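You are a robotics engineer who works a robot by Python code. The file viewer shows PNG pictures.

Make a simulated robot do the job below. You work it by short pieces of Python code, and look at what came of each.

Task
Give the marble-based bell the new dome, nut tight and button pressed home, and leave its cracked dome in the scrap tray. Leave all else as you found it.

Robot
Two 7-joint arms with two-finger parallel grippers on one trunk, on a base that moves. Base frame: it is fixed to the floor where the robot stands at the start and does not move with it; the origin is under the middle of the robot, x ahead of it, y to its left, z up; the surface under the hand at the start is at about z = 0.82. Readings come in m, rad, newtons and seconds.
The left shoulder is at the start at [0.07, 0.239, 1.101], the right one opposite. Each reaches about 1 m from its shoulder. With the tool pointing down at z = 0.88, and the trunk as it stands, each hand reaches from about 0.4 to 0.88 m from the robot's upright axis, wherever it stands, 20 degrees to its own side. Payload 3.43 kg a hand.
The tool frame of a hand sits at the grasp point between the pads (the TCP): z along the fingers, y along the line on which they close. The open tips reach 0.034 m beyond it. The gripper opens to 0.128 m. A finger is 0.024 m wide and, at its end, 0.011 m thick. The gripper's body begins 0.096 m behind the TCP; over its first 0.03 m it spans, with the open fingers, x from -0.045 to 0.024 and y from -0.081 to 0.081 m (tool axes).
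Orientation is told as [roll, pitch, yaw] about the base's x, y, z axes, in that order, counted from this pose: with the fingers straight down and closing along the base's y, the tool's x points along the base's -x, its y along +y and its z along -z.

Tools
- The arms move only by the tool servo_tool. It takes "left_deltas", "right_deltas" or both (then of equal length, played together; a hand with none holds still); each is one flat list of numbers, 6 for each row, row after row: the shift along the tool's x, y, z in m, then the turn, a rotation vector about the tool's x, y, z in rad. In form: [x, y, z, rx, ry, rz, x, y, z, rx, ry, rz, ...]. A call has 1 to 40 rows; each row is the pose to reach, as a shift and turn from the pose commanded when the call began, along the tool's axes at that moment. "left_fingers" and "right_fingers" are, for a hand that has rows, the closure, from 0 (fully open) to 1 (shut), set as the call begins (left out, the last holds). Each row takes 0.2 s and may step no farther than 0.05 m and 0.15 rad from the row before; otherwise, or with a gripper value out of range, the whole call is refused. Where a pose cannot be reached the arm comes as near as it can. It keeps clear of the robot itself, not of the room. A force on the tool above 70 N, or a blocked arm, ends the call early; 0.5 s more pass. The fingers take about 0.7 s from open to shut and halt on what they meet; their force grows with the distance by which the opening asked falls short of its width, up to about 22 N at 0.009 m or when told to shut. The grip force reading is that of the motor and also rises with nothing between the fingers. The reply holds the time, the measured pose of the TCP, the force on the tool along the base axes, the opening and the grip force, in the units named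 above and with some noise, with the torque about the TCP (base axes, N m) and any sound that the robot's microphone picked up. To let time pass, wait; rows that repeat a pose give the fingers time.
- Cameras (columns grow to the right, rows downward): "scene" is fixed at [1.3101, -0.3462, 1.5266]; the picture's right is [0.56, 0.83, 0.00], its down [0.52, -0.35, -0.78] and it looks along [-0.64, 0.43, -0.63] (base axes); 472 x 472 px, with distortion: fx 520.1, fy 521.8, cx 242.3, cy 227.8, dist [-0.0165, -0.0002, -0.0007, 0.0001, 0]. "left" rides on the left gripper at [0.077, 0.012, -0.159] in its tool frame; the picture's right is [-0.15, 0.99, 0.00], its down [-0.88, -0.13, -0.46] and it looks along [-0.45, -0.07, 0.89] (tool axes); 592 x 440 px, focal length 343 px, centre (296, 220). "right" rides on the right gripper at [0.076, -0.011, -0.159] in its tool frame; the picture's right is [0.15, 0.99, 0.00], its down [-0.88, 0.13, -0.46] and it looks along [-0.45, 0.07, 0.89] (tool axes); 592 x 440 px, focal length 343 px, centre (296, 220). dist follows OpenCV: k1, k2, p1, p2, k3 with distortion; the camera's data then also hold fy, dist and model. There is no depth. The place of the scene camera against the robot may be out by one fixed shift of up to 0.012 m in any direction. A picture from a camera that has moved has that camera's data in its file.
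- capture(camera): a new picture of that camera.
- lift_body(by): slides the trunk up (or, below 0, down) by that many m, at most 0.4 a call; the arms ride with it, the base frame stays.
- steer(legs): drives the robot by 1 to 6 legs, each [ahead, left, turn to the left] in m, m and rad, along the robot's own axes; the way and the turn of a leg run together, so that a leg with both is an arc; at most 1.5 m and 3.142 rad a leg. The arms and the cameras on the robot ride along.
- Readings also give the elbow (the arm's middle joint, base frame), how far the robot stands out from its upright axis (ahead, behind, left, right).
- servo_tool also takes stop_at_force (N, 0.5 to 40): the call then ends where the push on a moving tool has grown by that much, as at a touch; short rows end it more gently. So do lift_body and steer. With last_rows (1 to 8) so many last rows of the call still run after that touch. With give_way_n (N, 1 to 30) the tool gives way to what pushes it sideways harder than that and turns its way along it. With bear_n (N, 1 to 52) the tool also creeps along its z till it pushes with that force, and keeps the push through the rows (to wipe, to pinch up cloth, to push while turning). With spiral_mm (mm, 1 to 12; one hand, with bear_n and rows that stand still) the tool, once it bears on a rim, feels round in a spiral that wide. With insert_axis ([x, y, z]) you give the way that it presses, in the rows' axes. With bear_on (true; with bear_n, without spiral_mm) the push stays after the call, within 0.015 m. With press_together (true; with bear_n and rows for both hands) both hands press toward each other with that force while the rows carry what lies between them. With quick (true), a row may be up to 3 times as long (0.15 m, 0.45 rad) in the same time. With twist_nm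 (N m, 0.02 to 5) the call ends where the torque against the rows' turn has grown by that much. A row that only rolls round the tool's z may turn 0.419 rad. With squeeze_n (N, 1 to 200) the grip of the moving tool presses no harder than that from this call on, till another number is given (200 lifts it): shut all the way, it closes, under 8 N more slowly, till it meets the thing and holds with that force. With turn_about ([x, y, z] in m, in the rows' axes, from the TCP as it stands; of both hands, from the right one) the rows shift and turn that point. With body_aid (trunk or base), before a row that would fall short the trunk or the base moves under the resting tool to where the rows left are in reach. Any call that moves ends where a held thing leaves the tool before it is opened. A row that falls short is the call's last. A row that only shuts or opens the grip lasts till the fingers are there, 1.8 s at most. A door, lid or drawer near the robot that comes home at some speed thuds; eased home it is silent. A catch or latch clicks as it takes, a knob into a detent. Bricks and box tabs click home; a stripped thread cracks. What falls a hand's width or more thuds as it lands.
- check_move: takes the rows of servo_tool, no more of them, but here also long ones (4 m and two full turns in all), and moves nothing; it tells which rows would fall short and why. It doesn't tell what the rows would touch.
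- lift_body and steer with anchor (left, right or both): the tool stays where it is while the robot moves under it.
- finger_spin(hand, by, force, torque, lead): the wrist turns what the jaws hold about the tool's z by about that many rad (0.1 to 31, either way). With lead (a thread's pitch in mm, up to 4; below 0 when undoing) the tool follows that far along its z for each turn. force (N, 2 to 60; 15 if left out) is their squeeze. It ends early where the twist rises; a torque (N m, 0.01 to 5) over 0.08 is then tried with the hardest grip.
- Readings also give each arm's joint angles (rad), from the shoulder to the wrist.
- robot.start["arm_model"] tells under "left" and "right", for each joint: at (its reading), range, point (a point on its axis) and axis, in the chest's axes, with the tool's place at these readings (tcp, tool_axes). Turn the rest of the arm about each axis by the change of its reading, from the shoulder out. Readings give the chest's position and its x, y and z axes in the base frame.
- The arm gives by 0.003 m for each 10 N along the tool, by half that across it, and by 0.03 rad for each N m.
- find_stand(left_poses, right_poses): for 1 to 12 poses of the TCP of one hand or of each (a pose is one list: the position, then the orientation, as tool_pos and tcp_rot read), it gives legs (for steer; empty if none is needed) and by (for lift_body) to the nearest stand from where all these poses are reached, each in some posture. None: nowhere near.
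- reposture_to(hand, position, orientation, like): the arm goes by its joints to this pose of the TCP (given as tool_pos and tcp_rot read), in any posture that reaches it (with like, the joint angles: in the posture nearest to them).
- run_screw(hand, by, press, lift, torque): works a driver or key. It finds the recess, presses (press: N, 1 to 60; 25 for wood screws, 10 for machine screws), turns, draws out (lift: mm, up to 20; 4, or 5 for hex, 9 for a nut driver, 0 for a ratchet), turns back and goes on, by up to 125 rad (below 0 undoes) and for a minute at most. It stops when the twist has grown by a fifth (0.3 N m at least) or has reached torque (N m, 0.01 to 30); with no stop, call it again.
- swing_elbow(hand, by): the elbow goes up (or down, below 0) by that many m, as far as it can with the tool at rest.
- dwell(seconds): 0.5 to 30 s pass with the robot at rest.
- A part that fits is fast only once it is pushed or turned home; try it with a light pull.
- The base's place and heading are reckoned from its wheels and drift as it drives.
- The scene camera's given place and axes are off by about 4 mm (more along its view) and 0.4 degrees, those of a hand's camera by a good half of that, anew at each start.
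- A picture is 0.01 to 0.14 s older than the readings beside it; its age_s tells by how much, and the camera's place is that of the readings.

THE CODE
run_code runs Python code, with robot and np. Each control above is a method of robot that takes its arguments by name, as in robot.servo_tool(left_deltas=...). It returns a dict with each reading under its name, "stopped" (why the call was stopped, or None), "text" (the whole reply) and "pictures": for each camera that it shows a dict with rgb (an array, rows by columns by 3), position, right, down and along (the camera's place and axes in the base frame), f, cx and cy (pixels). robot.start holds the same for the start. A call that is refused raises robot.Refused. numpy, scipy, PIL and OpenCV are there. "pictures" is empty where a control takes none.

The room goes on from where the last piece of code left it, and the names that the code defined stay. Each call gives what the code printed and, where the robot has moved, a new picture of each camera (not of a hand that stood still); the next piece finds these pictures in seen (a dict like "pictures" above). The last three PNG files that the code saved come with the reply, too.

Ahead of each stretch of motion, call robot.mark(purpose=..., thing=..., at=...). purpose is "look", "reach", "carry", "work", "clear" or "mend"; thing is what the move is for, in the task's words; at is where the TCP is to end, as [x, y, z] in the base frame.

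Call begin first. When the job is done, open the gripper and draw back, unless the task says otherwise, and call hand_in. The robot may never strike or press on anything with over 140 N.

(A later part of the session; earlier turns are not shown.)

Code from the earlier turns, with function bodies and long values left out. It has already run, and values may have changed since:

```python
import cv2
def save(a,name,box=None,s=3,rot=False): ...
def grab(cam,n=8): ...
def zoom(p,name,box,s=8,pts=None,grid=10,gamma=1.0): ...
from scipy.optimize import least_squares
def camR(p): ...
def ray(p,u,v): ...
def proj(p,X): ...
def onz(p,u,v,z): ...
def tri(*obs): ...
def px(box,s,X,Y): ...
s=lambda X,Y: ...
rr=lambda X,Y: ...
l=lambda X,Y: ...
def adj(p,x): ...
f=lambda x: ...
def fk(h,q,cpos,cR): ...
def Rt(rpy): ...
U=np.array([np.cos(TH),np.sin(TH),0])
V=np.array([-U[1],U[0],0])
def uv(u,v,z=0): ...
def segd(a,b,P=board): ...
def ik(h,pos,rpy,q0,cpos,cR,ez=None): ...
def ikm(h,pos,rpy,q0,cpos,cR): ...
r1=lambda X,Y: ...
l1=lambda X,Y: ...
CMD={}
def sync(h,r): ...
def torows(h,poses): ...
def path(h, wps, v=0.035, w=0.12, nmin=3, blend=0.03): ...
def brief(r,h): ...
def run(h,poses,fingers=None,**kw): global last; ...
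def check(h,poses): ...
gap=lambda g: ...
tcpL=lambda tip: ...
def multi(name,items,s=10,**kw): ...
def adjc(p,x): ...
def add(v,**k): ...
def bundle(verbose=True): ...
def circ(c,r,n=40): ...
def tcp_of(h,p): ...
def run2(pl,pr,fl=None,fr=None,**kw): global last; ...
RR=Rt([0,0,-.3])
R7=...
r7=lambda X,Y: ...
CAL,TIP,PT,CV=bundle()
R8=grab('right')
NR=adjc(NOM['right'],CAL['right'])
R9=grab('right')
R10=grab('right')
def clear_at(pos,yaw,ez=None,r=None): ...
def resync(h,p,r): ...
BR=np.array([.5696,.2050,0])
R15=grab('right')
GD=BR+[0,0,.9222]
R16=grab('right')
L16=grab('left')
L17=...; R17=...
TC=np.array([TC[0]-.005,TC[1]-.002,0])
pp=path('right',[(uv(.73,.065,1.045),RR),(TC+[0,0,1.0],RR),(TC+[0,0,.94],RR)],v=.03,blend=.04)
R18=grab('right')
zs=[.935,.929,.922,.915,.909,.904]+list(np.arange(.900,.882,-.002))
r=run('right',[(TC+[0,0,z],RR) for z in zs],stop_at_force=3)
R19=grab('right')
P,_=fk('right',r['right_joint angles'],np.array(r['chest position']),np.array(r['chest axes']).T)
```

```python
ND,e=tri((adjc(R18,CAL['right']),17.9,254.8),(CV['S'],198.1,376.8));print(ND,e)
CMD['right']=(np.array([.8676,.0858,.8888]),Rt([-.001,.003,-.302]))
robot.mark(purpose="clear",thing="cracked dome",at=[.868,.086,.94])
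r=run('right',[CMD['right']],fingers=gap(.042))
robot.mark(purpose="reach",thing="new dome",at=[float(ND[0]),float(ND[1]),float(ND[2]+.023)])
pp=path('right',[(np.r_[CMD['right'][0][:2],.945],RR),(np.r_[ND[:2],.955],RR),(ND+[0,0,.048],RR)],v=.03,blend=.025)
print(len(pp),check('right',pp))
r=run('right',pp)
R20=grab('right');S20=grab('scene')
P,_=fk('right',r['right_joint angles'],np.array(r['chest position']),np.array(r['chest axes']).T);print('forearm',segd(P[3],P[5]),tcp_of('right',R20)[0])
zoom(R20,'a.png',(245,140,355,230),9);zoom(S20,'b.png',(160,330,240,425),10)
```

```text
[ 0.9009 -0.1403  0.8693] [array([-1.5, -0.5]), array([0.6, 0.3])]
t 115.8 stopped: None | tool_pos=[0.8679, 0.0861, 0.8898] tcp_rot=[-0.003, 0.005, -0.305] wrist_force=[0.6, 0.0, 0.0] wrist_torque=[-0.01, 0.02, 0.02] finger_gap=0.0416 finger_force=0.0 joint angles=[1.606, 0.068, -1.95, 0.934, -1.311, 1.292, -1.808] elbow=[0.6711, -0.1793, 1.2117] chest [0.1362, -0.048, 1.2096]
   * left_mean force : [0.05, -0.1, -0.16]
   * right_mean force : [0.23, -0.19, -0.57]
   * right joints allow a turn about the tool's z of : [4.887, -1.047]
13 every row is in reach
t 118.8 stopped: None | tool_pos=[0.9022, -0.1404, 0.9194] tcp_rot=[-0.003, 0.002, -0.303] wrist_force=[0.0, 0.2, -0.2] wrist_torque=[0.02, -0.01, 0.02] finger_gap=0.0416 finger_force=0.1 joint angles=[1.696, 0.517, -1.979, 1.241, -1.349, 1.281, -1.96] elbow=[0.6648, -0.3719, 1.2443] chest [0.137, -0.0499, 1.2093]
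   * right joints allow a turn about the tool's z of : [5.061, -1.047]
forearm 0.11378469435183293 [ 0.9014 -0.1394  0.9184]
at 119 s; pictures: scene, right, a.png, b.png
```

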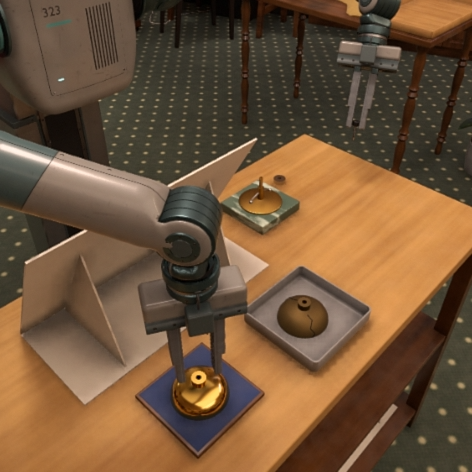

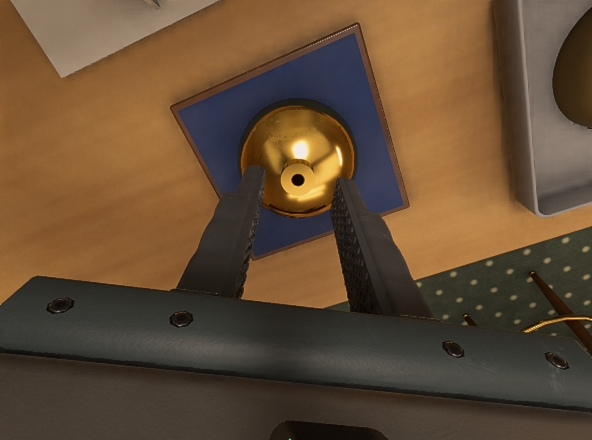

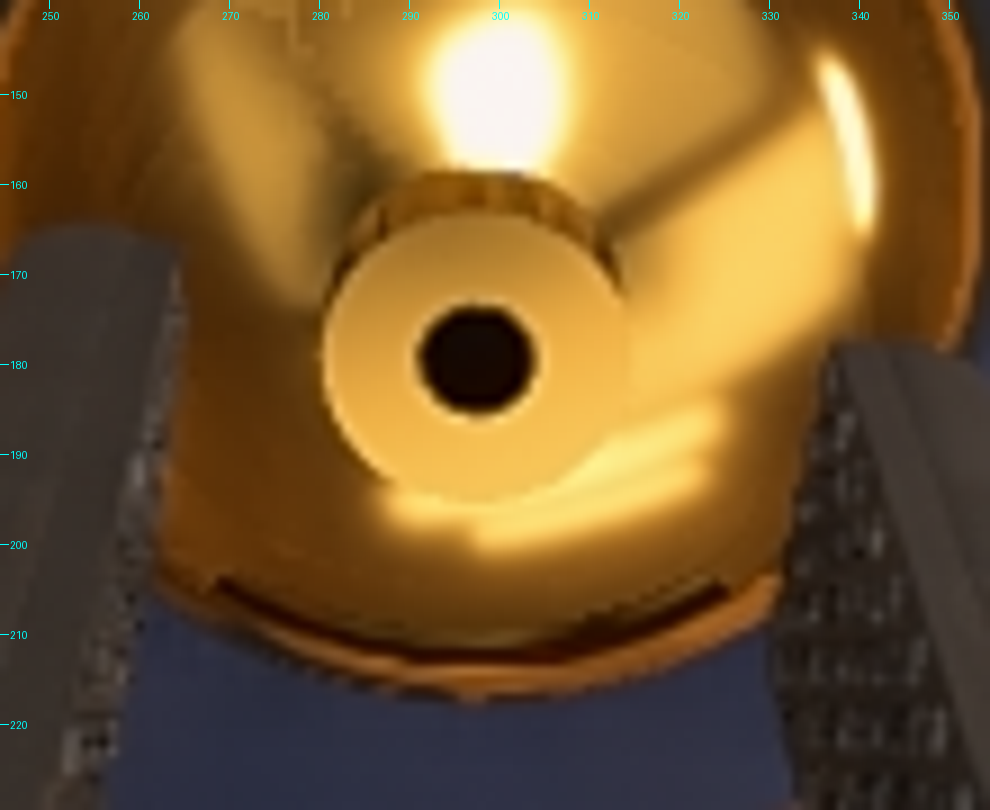

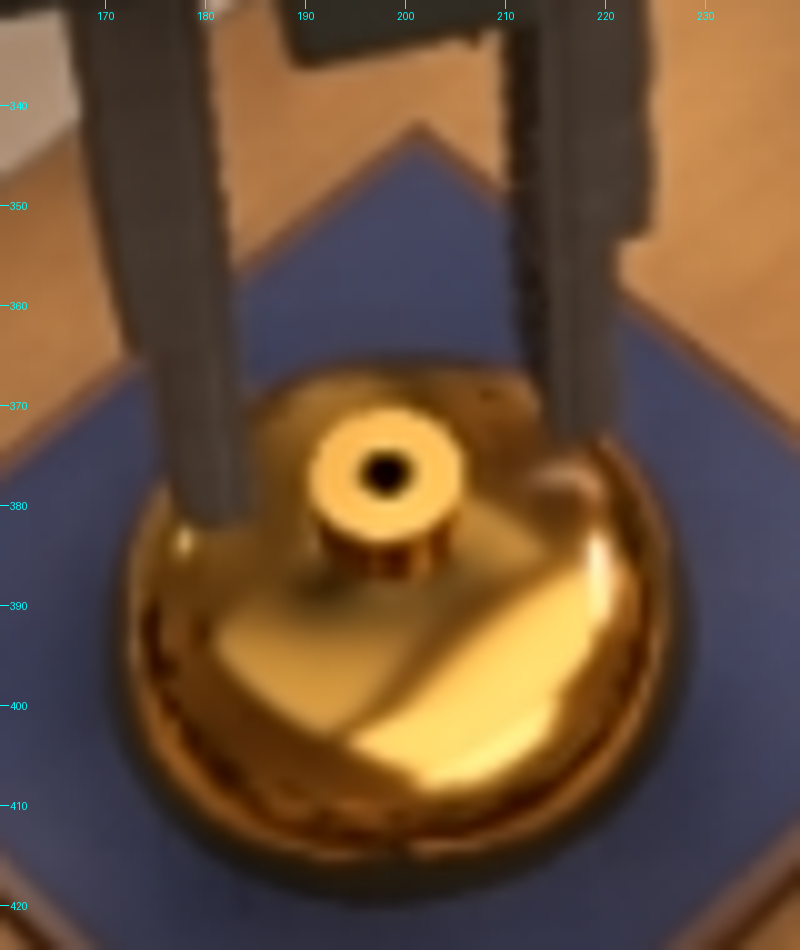

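```python
c20=adjc(R20,CAL['right']);T20,Rm20=tcp_of('right',R20)
for o in ([(c20,297.4,179.4),(adjc(R18,CAL['right']),17.9,254.8)],[(c20,297.4,179.4),(CV['S'],198.1,376.8)]):
    X,e=tri(*o);print(X,e,Rm20.T@(X-T20))
print(proj(CV['S'],[T20+Rm20@[-.0114,y,.0312] for y in(-.0208,.0208)]))
print('old dome hole in scene',proj(CV['S'],[.8676,.086,.866]))
zoom(S20,'b.png',(285,285,325,320),16)
```

```text
[ 0.9015 -0.1398  0.8689] [array([0.1, 0.4]), array([-0.1, -0.3])] [-0.0003 -0.0004  0.0496]
[ 0.9006 -0.1404  0.87  ] [array([-1. , -0.2]), array([ 0.4, -0.1])] [ 0.0004 -0.0013  0.0485]
[[186.3305 379.6105]
 [214.6663 372.702 ]]
old dome hole in scene [[304.5534 301.4137]]
at 119 s; pictures: b.png
```

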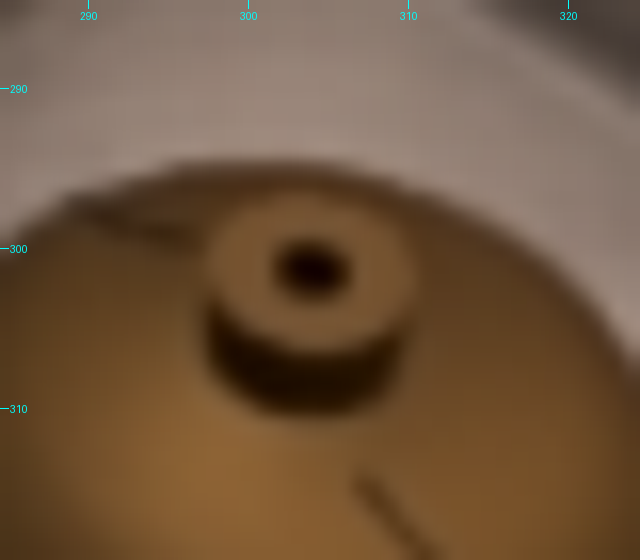

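```python
CMD['right']=(np.array([.9016,-.1399,.9186]),Rt([-.003,.002,-.303]))
p0,Rm0=CMD['right'];GN2=p0+Rm0@[-.0001,-.0005,.0255]
r=run('right',path('right',[(GN2,Rm0)],v=.012),fingers=gap(.034))
R21=grab('right')
r=run('right',[CMD['right']],fingers=1,squeeze_n=22)
R22=grab('right');S22=grab('scene')
multi('a.png',[(R17,(265,155,335,225)),(R21,(265,155,335,225)),(R22,(265,155,335,225))],s=8,gamma=.8);zoom(S22,'b.png',(160,330,240,425),10)
```

```text
t 120.2 stopped: None | tool_pos=[0.9012, -0.1405, 0.8935] tcp_rot=[-0.003, 0.002, -0.303] wrist_force=[0.9, 1.1, 0.6] wrist_torque=[0.02, 0.0, -0.03] finger_gap=0.0344 finger_force=0.0 joint angles=[1.66, 0.513, -1.983, 1.232, -1.37, 1.25, -1.958] elbow=[0.6687, -0.3718, 1.2317] chest [0.1369, -0.05, 1.2093]
   * right joints allow a turn about the tool's z of : [5.061, -1.047]
t 120.7 stopped: None | tool_pos=[0.9016, -0.1402, 0.8937] tcp_rot=[-0.004, -0.001, -0.302] wrist_force=[0.0, 0.1, 0.1] wrist_torque=[-0.05, -0.01, -0.04] finger_gap=0.0214 finger_force=21.7 joint angles=[1.66, 0.51, -1.984, 1.229, -1.368, 1.253, -1.96] elbow=[0.6707, -0.369, 1.2314] chest [0.1368, -0.0499, 1.2093]
   * left_mean force : [-0.06, -0.02, -0.21]
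   * right_mean force : [-0.09, -0.3, 0.42]
   * right joints allow a turn about the tool's z of : [5.061, -1.047]
at 121 s; pictures: scene, right, a.png, b.png
```

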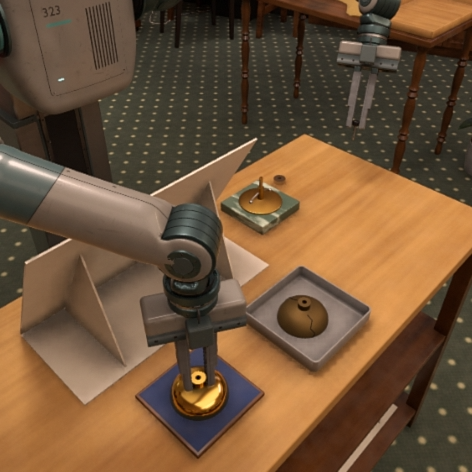

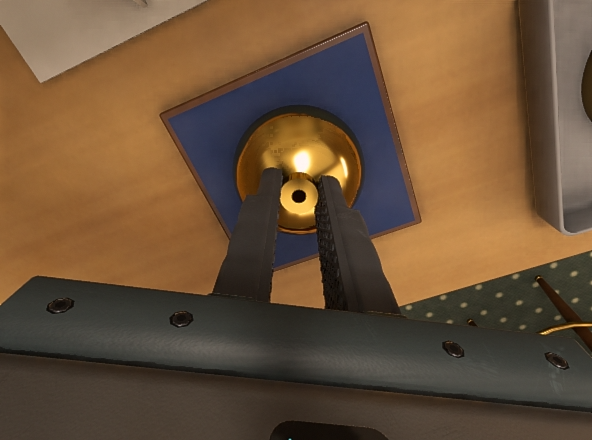

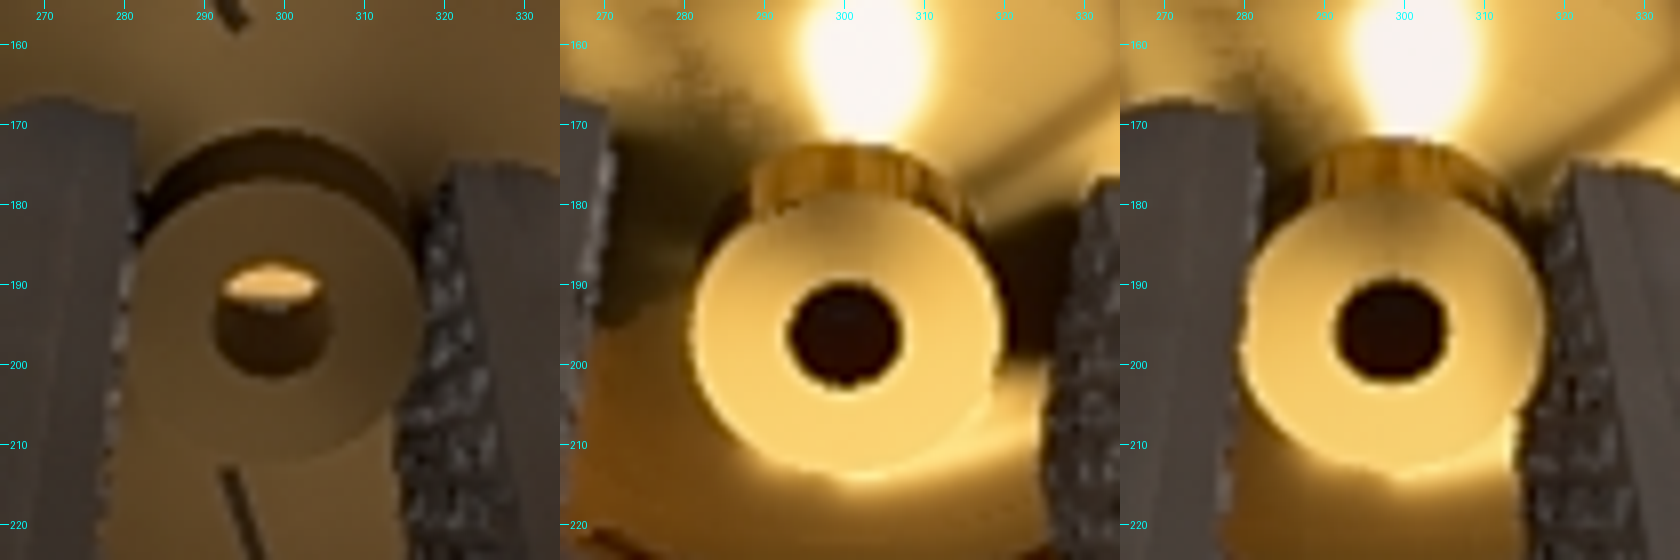

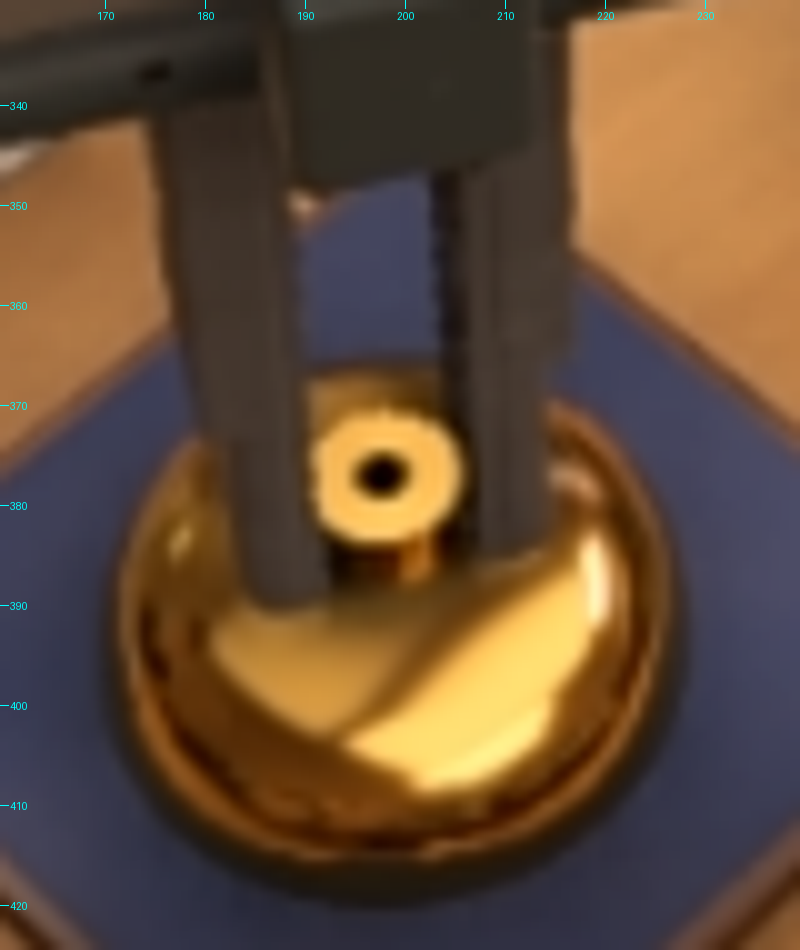

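```python
robot.mark(purpose="carry",thing="new dome",at=[.5696,.205,.921])
r=run('right',path('right',[(GN2+[0,0,.065],RR)],v=.015))
R23=grab('right');S23=grab('scene')
multi('a.png',[(R17,(215,80,385,250)),(R23,(215,80,385,250))],s=5,gamma=.7,grid=20);zoom(S23,'b.png',(130,310,270,460),7)
```

```text
t 122.6 stopped: None | tool_pos=[0.9007, -0.1413, 0.957] tcp_rot=[0.004, 0.0, -0.303] wrist_force=[0.3, -0.4, -2.0] wrist_torque=[-0.01, 0.03, -0.01] finger_gap=0.0214 finger_force=21.6 joint angles=[1.744, 0.534, -1.948, 1.265, -1.339, 1.337, -1.953] elbow=[0.66, -0.3776, 1.2643] chest [0.1371, -0.0499, 1.2093]
   * right joints allow a turn about the tool's z of : [5.061, -1.047]
at 123 s; pictures: scene, right, a.png, b.png
```

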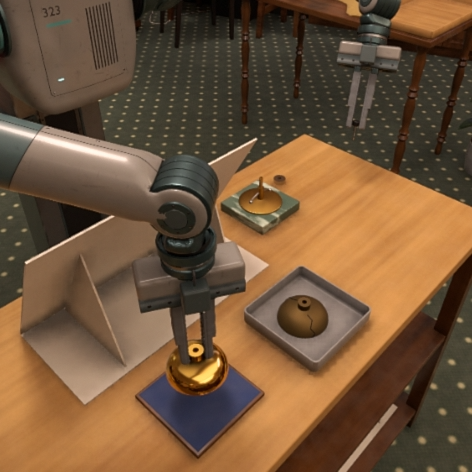

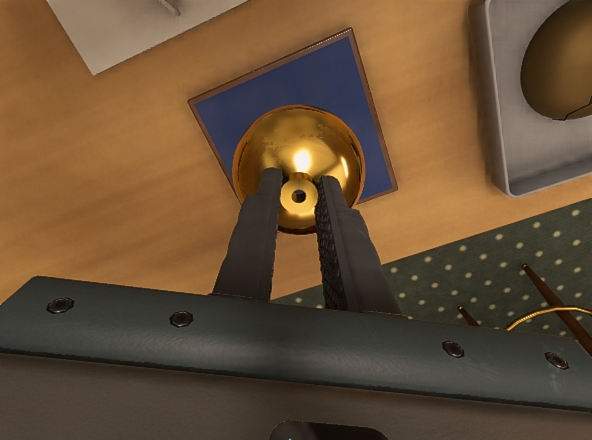

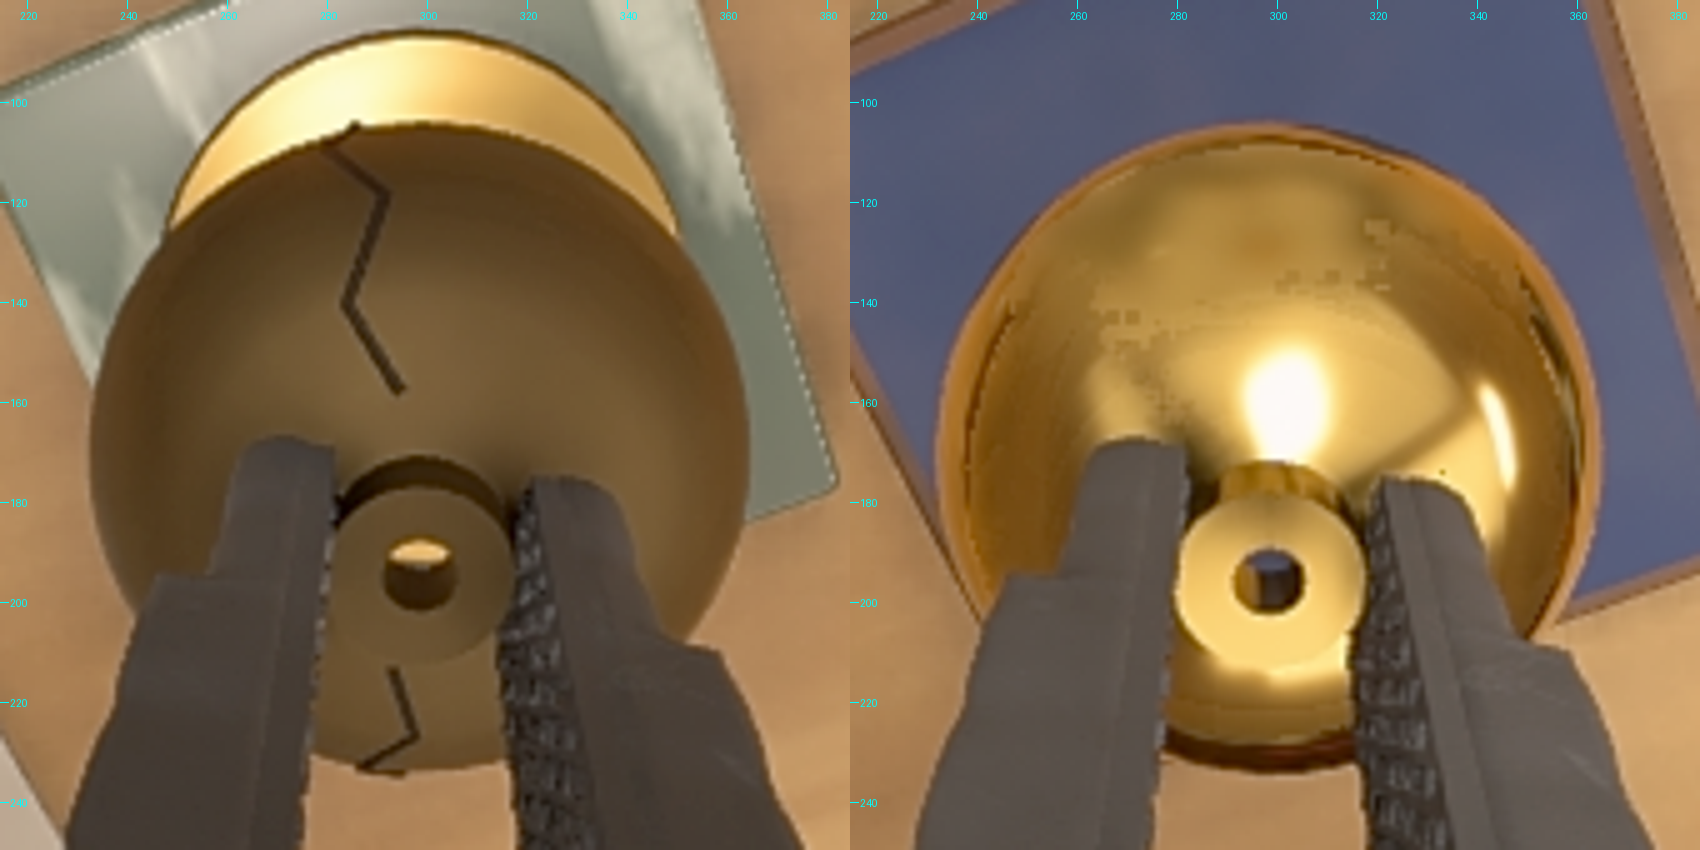

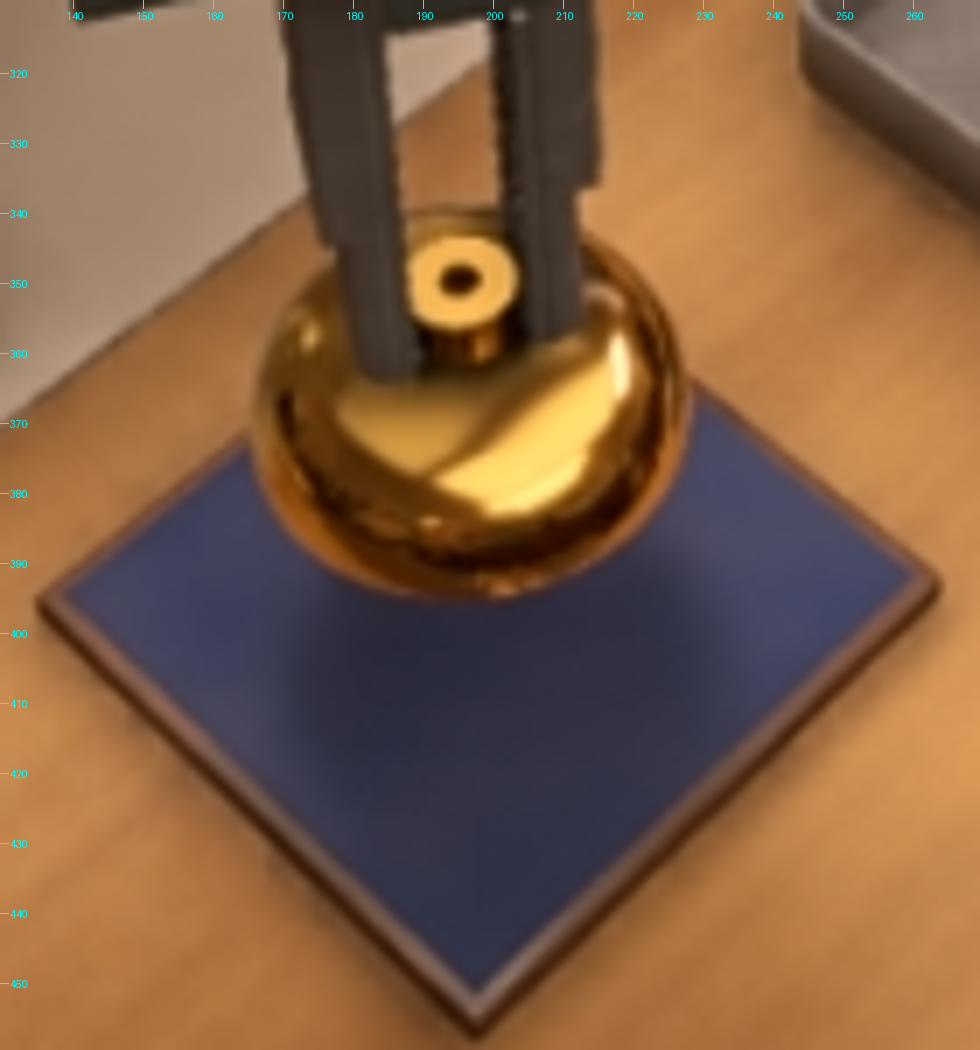

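```python
HOV=np.array([.5694,.2045,.9931])
pp=path('right',[(uv(.83,-.09,1.03),RR),(uv(.72,.065,1.045),RR),(HOV+[0,0,.025],RR),(HOV,RR)],v=.032,blend=.035)
print(len(pp),check('right',pp),min(segd(p-[0,0,.068],p+[0,0,.096]) for p,_ in pp),min(segd(p+Rm@[.1,0,-.14],p+Rm@[.1,0,-.2]) for p,Rm in pp))
r=run('right',pp)
R24=grab('right');S24=grab('scene');L24=grab('left');print(tcp_of('right',R24)[0],tcp_of('right',R17)[0],tcp_of('right',R16)[0])
multi('a.png',[(R17,(195,30,395,250)),(R24,(195,30,395,250))],s=4,gamma=.7,grid=20)
multi('b.png',[(L17,(110,150,245,335)),(L24,(110,150,245,335))],s=6,gamma=.6)
```

```text
21 every row is in reach 0.08710839788537252 0.07025909966646342
t 127.2 stopped: None | tool_pos=[0.5668, 0.201, 0.9911] tcp_rot=[0.004, -0.002, -0.303] wrist_force=[-0.4, -0.5, -1.1] wrist_torque=[-0.02, -0.03, -0.02] finger_gap=0.0214 finger_force=22.4 joint angles=[1.892, -0.094, -1.873, 1.681, -1.278, 1.218, -0.953] elbow=[0.6296, -0.1164, 1.3326] chest [0.1356, -0.0472, 1.2109]
   * right joints allow a turn about the tool's z of : [3.316, -2.094]
[0.5675 0.2016 0.9915] [0.5711 0.2042 0.9931] [0.5714 0.2041 0.9203]
at 127 s; pictures: scene, right, a.png, b.png
```

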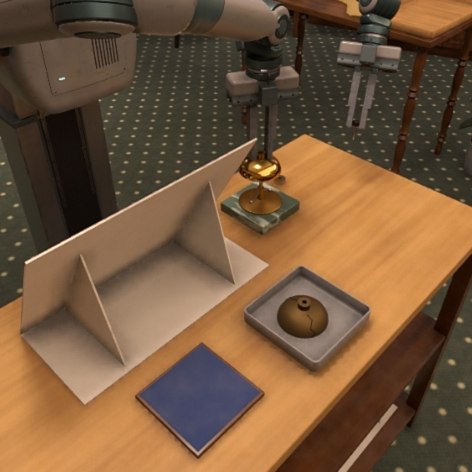

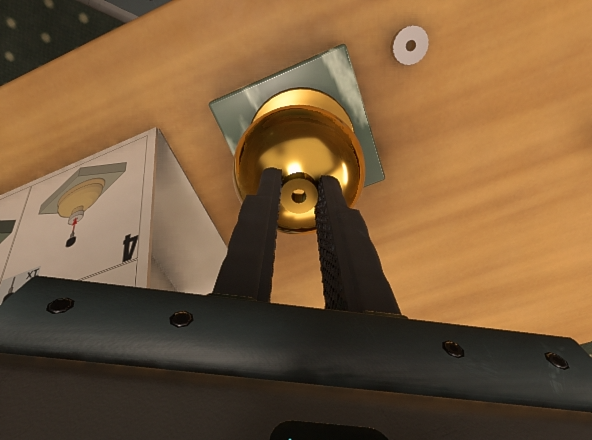

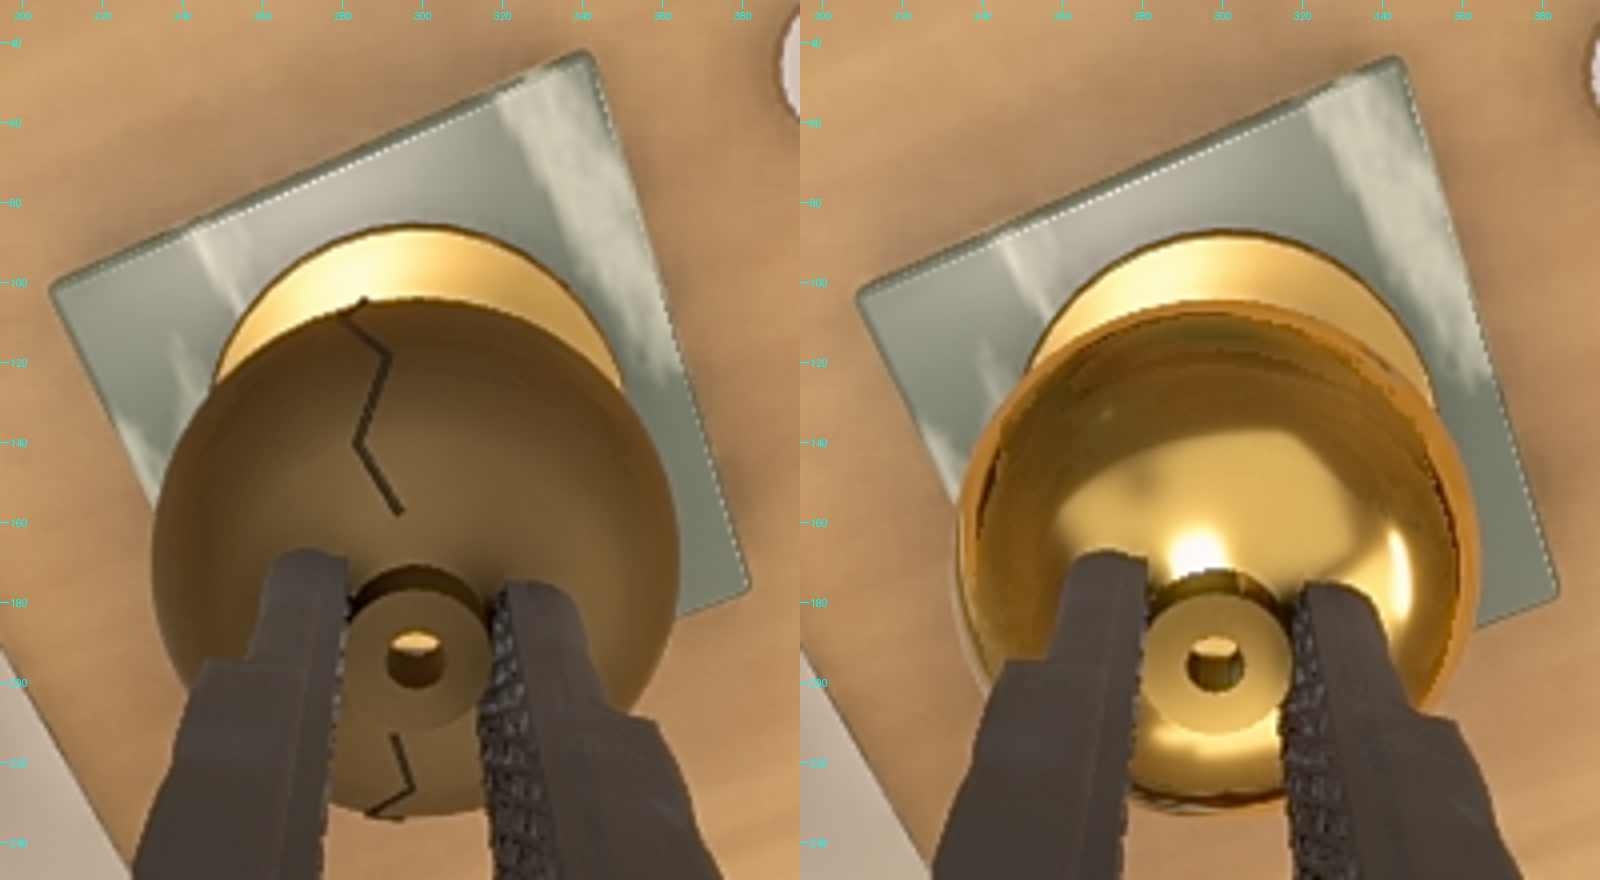

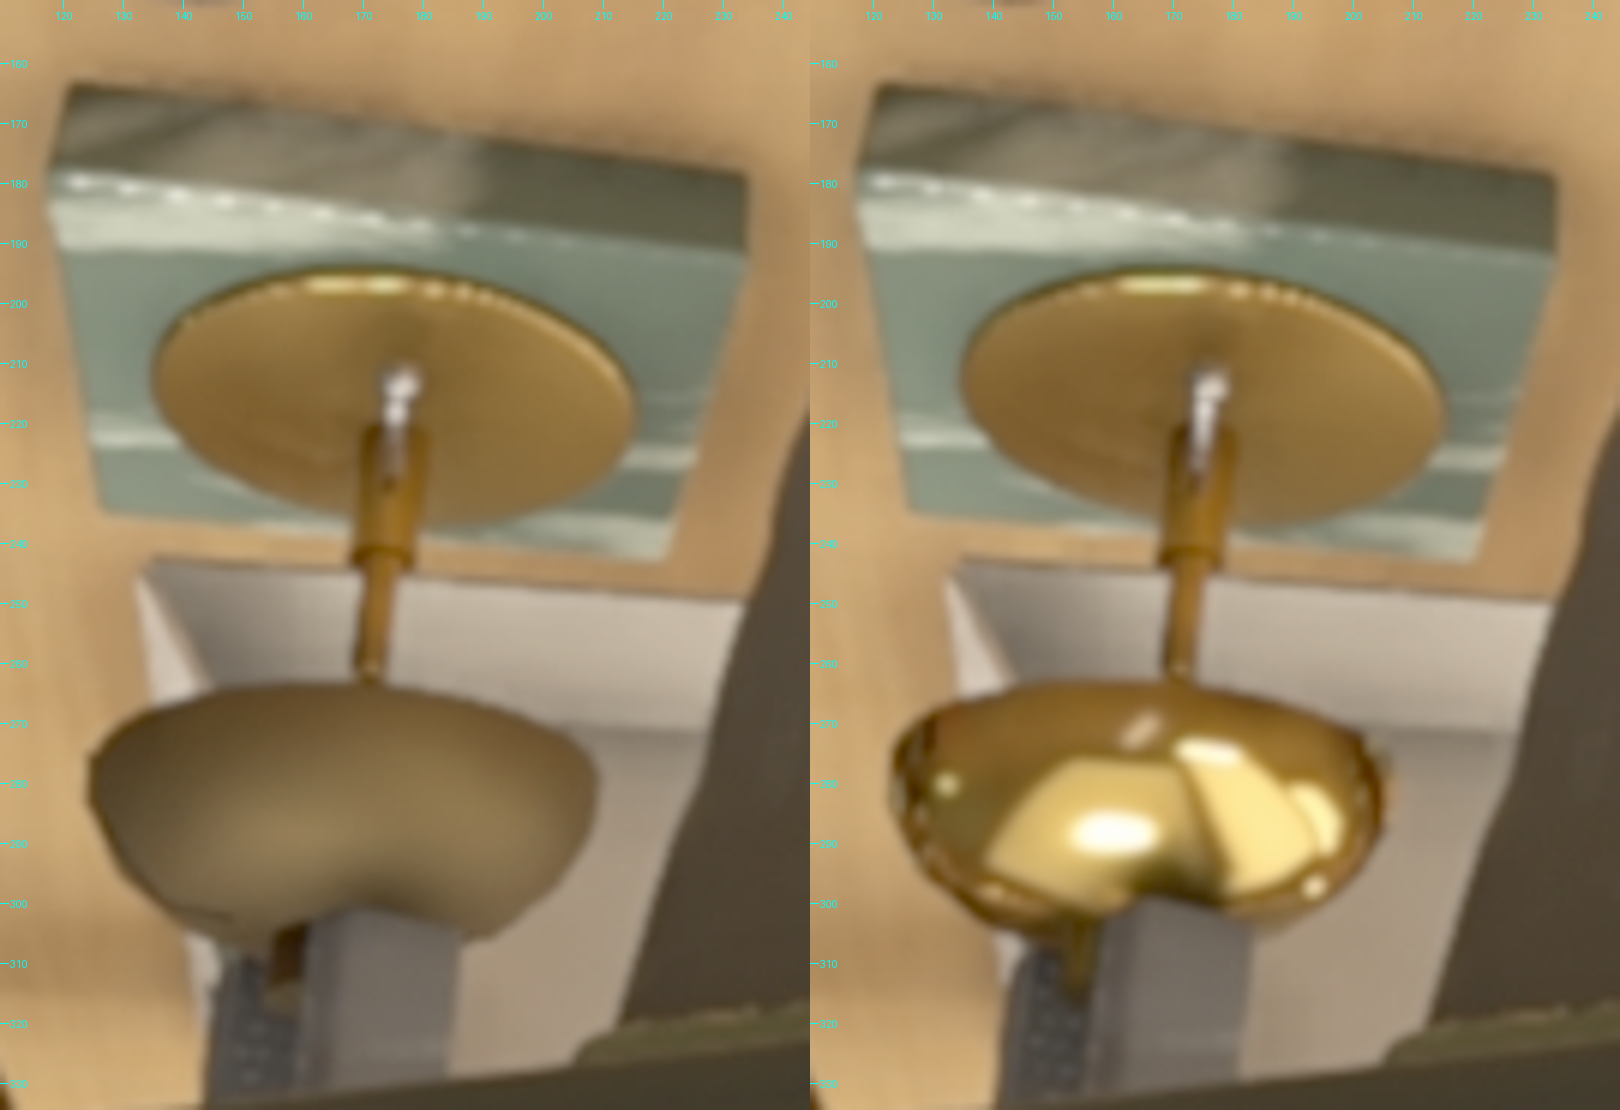

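```python
from scipy.ndimage import map_coordinates,gaussian_filter
gx,gy=np.meshgrid(np.arange(-.075,.075,.0005),np.arange(-.075,.075,.0005))
G=np.array([.569,.2043,.8429])+gx.reshape(-1,1)*U+gy.reshape(-1,1)*V
def occl(h):
    m=np.ones((440,592),np.uint8)
    if h=='right':
        cv2.circle(m,(298,168),76,0,-1);cv2.fillPoly(m,[np.array([(228,155),(372,168),(450,330),(160,300)])],0)
    else: cv2.fillPoly(m,[np.array([(255,168),(340,162),(400,320),(200,330)])],0)
    m[275:]=0;return m
def feat(p):
    a=p['rgb'].astype(float)+8;return gaussian_filter(np.log(a[...,0]/a[...,1])*3+0*np.log(a[...,1]),1.0),gaussian_filter(np.log(a[...,1]),1.0)-gaussian_filter(np.log(a[...,1]),4.0)
def vshift(h,ref,cur):
    a,b=adjc(ref,CAL[h]),adjc(cur,CAL[h]);m=occl(h)
    samp=lambda im,c,X,o=1:map_coordinates(im,proj(c,X)[:,::-1].T,order=o)
    ok=(samp(m,a,G,0)>0)&(samp(m,b,G,0)>0)&(np.hypot(gx,gy).ravel()>.056);X=G[ok]
    fa,fb=feat(ref),feat(cur);A=[samp(i,a,X) for i in fa]
    def f(d):
        o=[samp(i,b,X+[d[0]*1e-3,d[1]*1e-3,0])-j for i,j in zip(fb,A)];return np.concatenate([k-np.median(k) for k in o])
    o=least_squares(f,[.01,.01],loss='soft_l1',f_scale=.03,diff_step=None,jac=lambda d:np.array([(f(d+e)-f(d-e))/.2 for e in np.eye(2)*.1]).T)
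    return np.r_[o.x*1e-3,0]
POST=onz(adjc(R15,CAL['right']),298.9,200.0,.9085);print('post R15',POST)
for n,p,u in(('R16',R16,(298.8,201.4)),('R9',R9,(298.4,194.7)),('R8',R8,(302.3,191.9)),('R7',R7,(303.1,174.6)),('R10',R10,(298.3,195.5))):
    sh=vshift('right',R15,p);print(n,sh,onz(adjc(p,CAL['right']),*u,.9085)-sh)
def holepos(p,u=(298.4,195.7),z=.0235,dz=.013):
    T,Rm=tcp_of('right',p);return T+Rm@(onz(NR,*u,z)+[0,0,dz])-vshift('right',R15,p)
print('old hole at R17',holepos(R17,(298.5,194.6)),'R16',holepos(R16,(298.5,194.6)),'new',holepos(R24))
```

```text
post R15 [0.5708 0.2059 0.9085]
R16 [ 0.0004 -0.0018  0.    ] [0.57   0.2061 0.9085]
R9 [-0.0013 -0.0001  0.    ] [0.5706 0.2061 0.9085]
R8 [-0.0009 -0.0006  0.    ] [0.5699 0.2064 0.9085]
R7 [-0.0026 -0.0008  0.    ] [0.5706 0.2063 0.9085]
R10 [-0.0009 -0.0004  0.    ] [0.5705 0.2058 0.9085]
old hole at R17 [0.5711 0.2055 0.9566] R16 [0.5707 0.2058 0.8838] new [0.5695 0.2028 0.955 ]
at 127 s; pictures: none, as the robot has not moved
```

```python
POST=np.array([.5705,.2061,.9085])
CMD['right']=(np.array([.5672,.2013,.9913]),Rt([.003,-.001,-.303]))
d=POST-holepos(R24)+[0,0,.005];print(d)
p0,Rm0=CMD['right']
r=run('right',path('right',[(p0+d*[1,1,.4],Rm0),(p0+d,Rm0)],v=.012,blend=.005))
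R25=grab('right');L25=grab('left');print(holepos(R25))
zoom(R25,'a.png',(270,165,330,225),14,gamma=.7);zoom(L25,'b.png',(110,150,245,335),6,gamma=.6)
```

```text
[ 0.001   0.0033 -0.0415]
t 128.7 stopped: None | tool_pos=[0.5689, 0.2051, 0.95] tcp_rot=[0.004, 0.0, -0.303] wrist_force=[-0.5, -0.7, -2.1] wrist_torque=[-0.01, -0.02, 0.0] finger_gap=0.0214 finger_force=21.5 joint angles=[1.845, -0.122, -1.93, 1.667, -1.325, 1.162, -0.941] elbow=[0.6346, -0.1072, 1.3142] chest [0.1353, -0.0471, 1.2094]
   * right joints allow a turn about the tool's z of : [3.491, -2.094]
[0.5698 0.2071 0.9119]
at 129 s; pictures: scene, right, a.png, b.png
```

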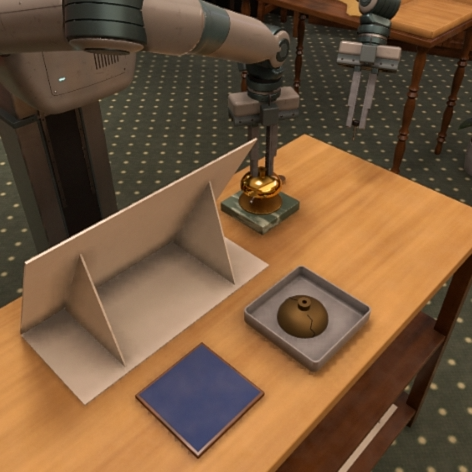

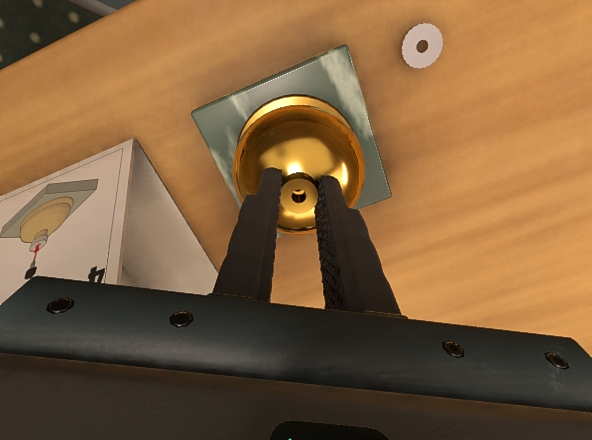

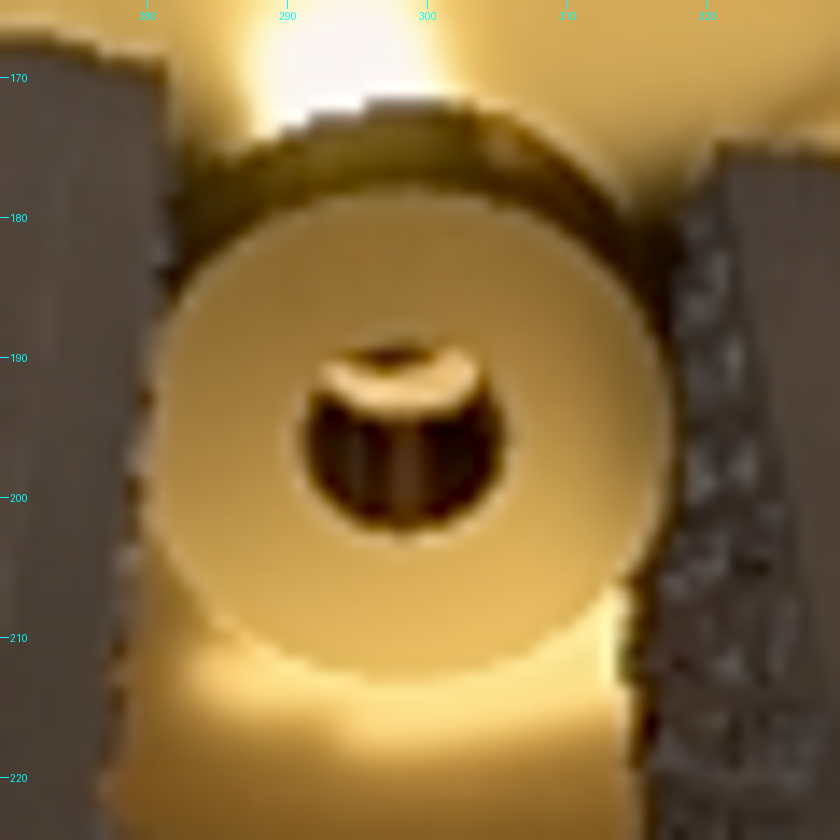

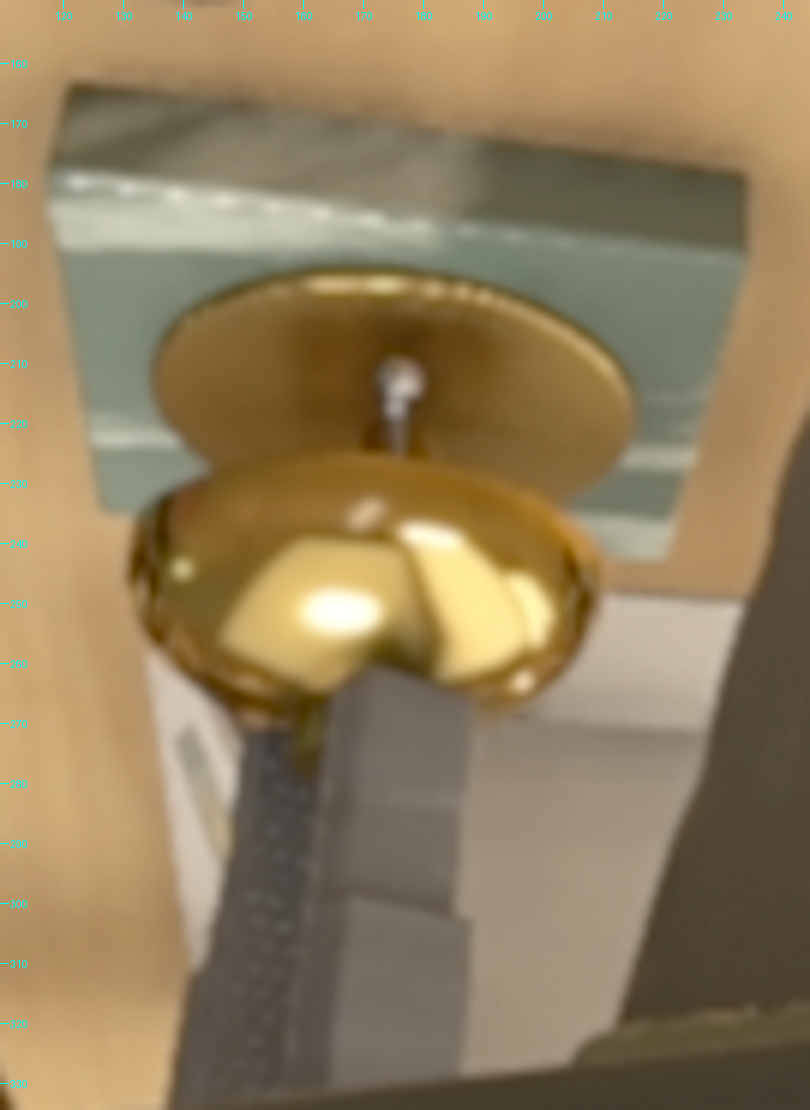

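```python
o=onz(NR,297.1,188.0,.0405)-onz(NR,298.4,195.7,.0235);print(o)
p0,Rm0=CMD['right'];p1=p0+Rm0@[-.0015,-.0006,0]
dz=[.001,.0025,.004,.0055,.007]+list(np.arange(.009,.034,.002))
r=run('right',[(p1-[0,0,z],Rm0) for z in dz],stop_at_force=4)
R26=grab('right');L26=grab('left');print(holepos(R26))
multi('a.png',[(R16,(270,165,330,225)),(R26,(270,165,330,225))],12,gamma=.7);multi('b.png',[(L16,(110,150,245,335)),(L26,(110,150,245,335))],6,gamma=.6)
```

```text
[-0.002  -0.0004  0.017 ]
t 131.2 stopped: stopped in row 10 (right hand): the force on the tool changed by as much as was asked; the commanded pose now lies on the row's line, as far along as the tool got | tool_pos=[0.5694, 0.2049, 0.9349] tcp_rot=[0.0, -0.001, -0.303] wrist_force=[-1.4, -1.7, -2.2] wrist_torque=[-0.05, 0.04, 0.0] finger_gap=0.0214 finger_force=22.5 joint angles=[1.824, -0.127, -1.946, 1.658, -1.342, 1.154, -0.941] elbow=[0.6365, -0.1041, 1.303] chest [0.1353, -0.0473, 1.2094]
   * right joints allow a turn about the tool's z of : [3.665, -2.094]
   * stopped in row 10 (right hand) : the force on the tool changed by as much as was asked; the commanded pose now lies on the row's line, as far along as the tool got
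[0.571  0.2067 0.8992]
at 131 s; pictures: scene, right, a.png, b.png
```

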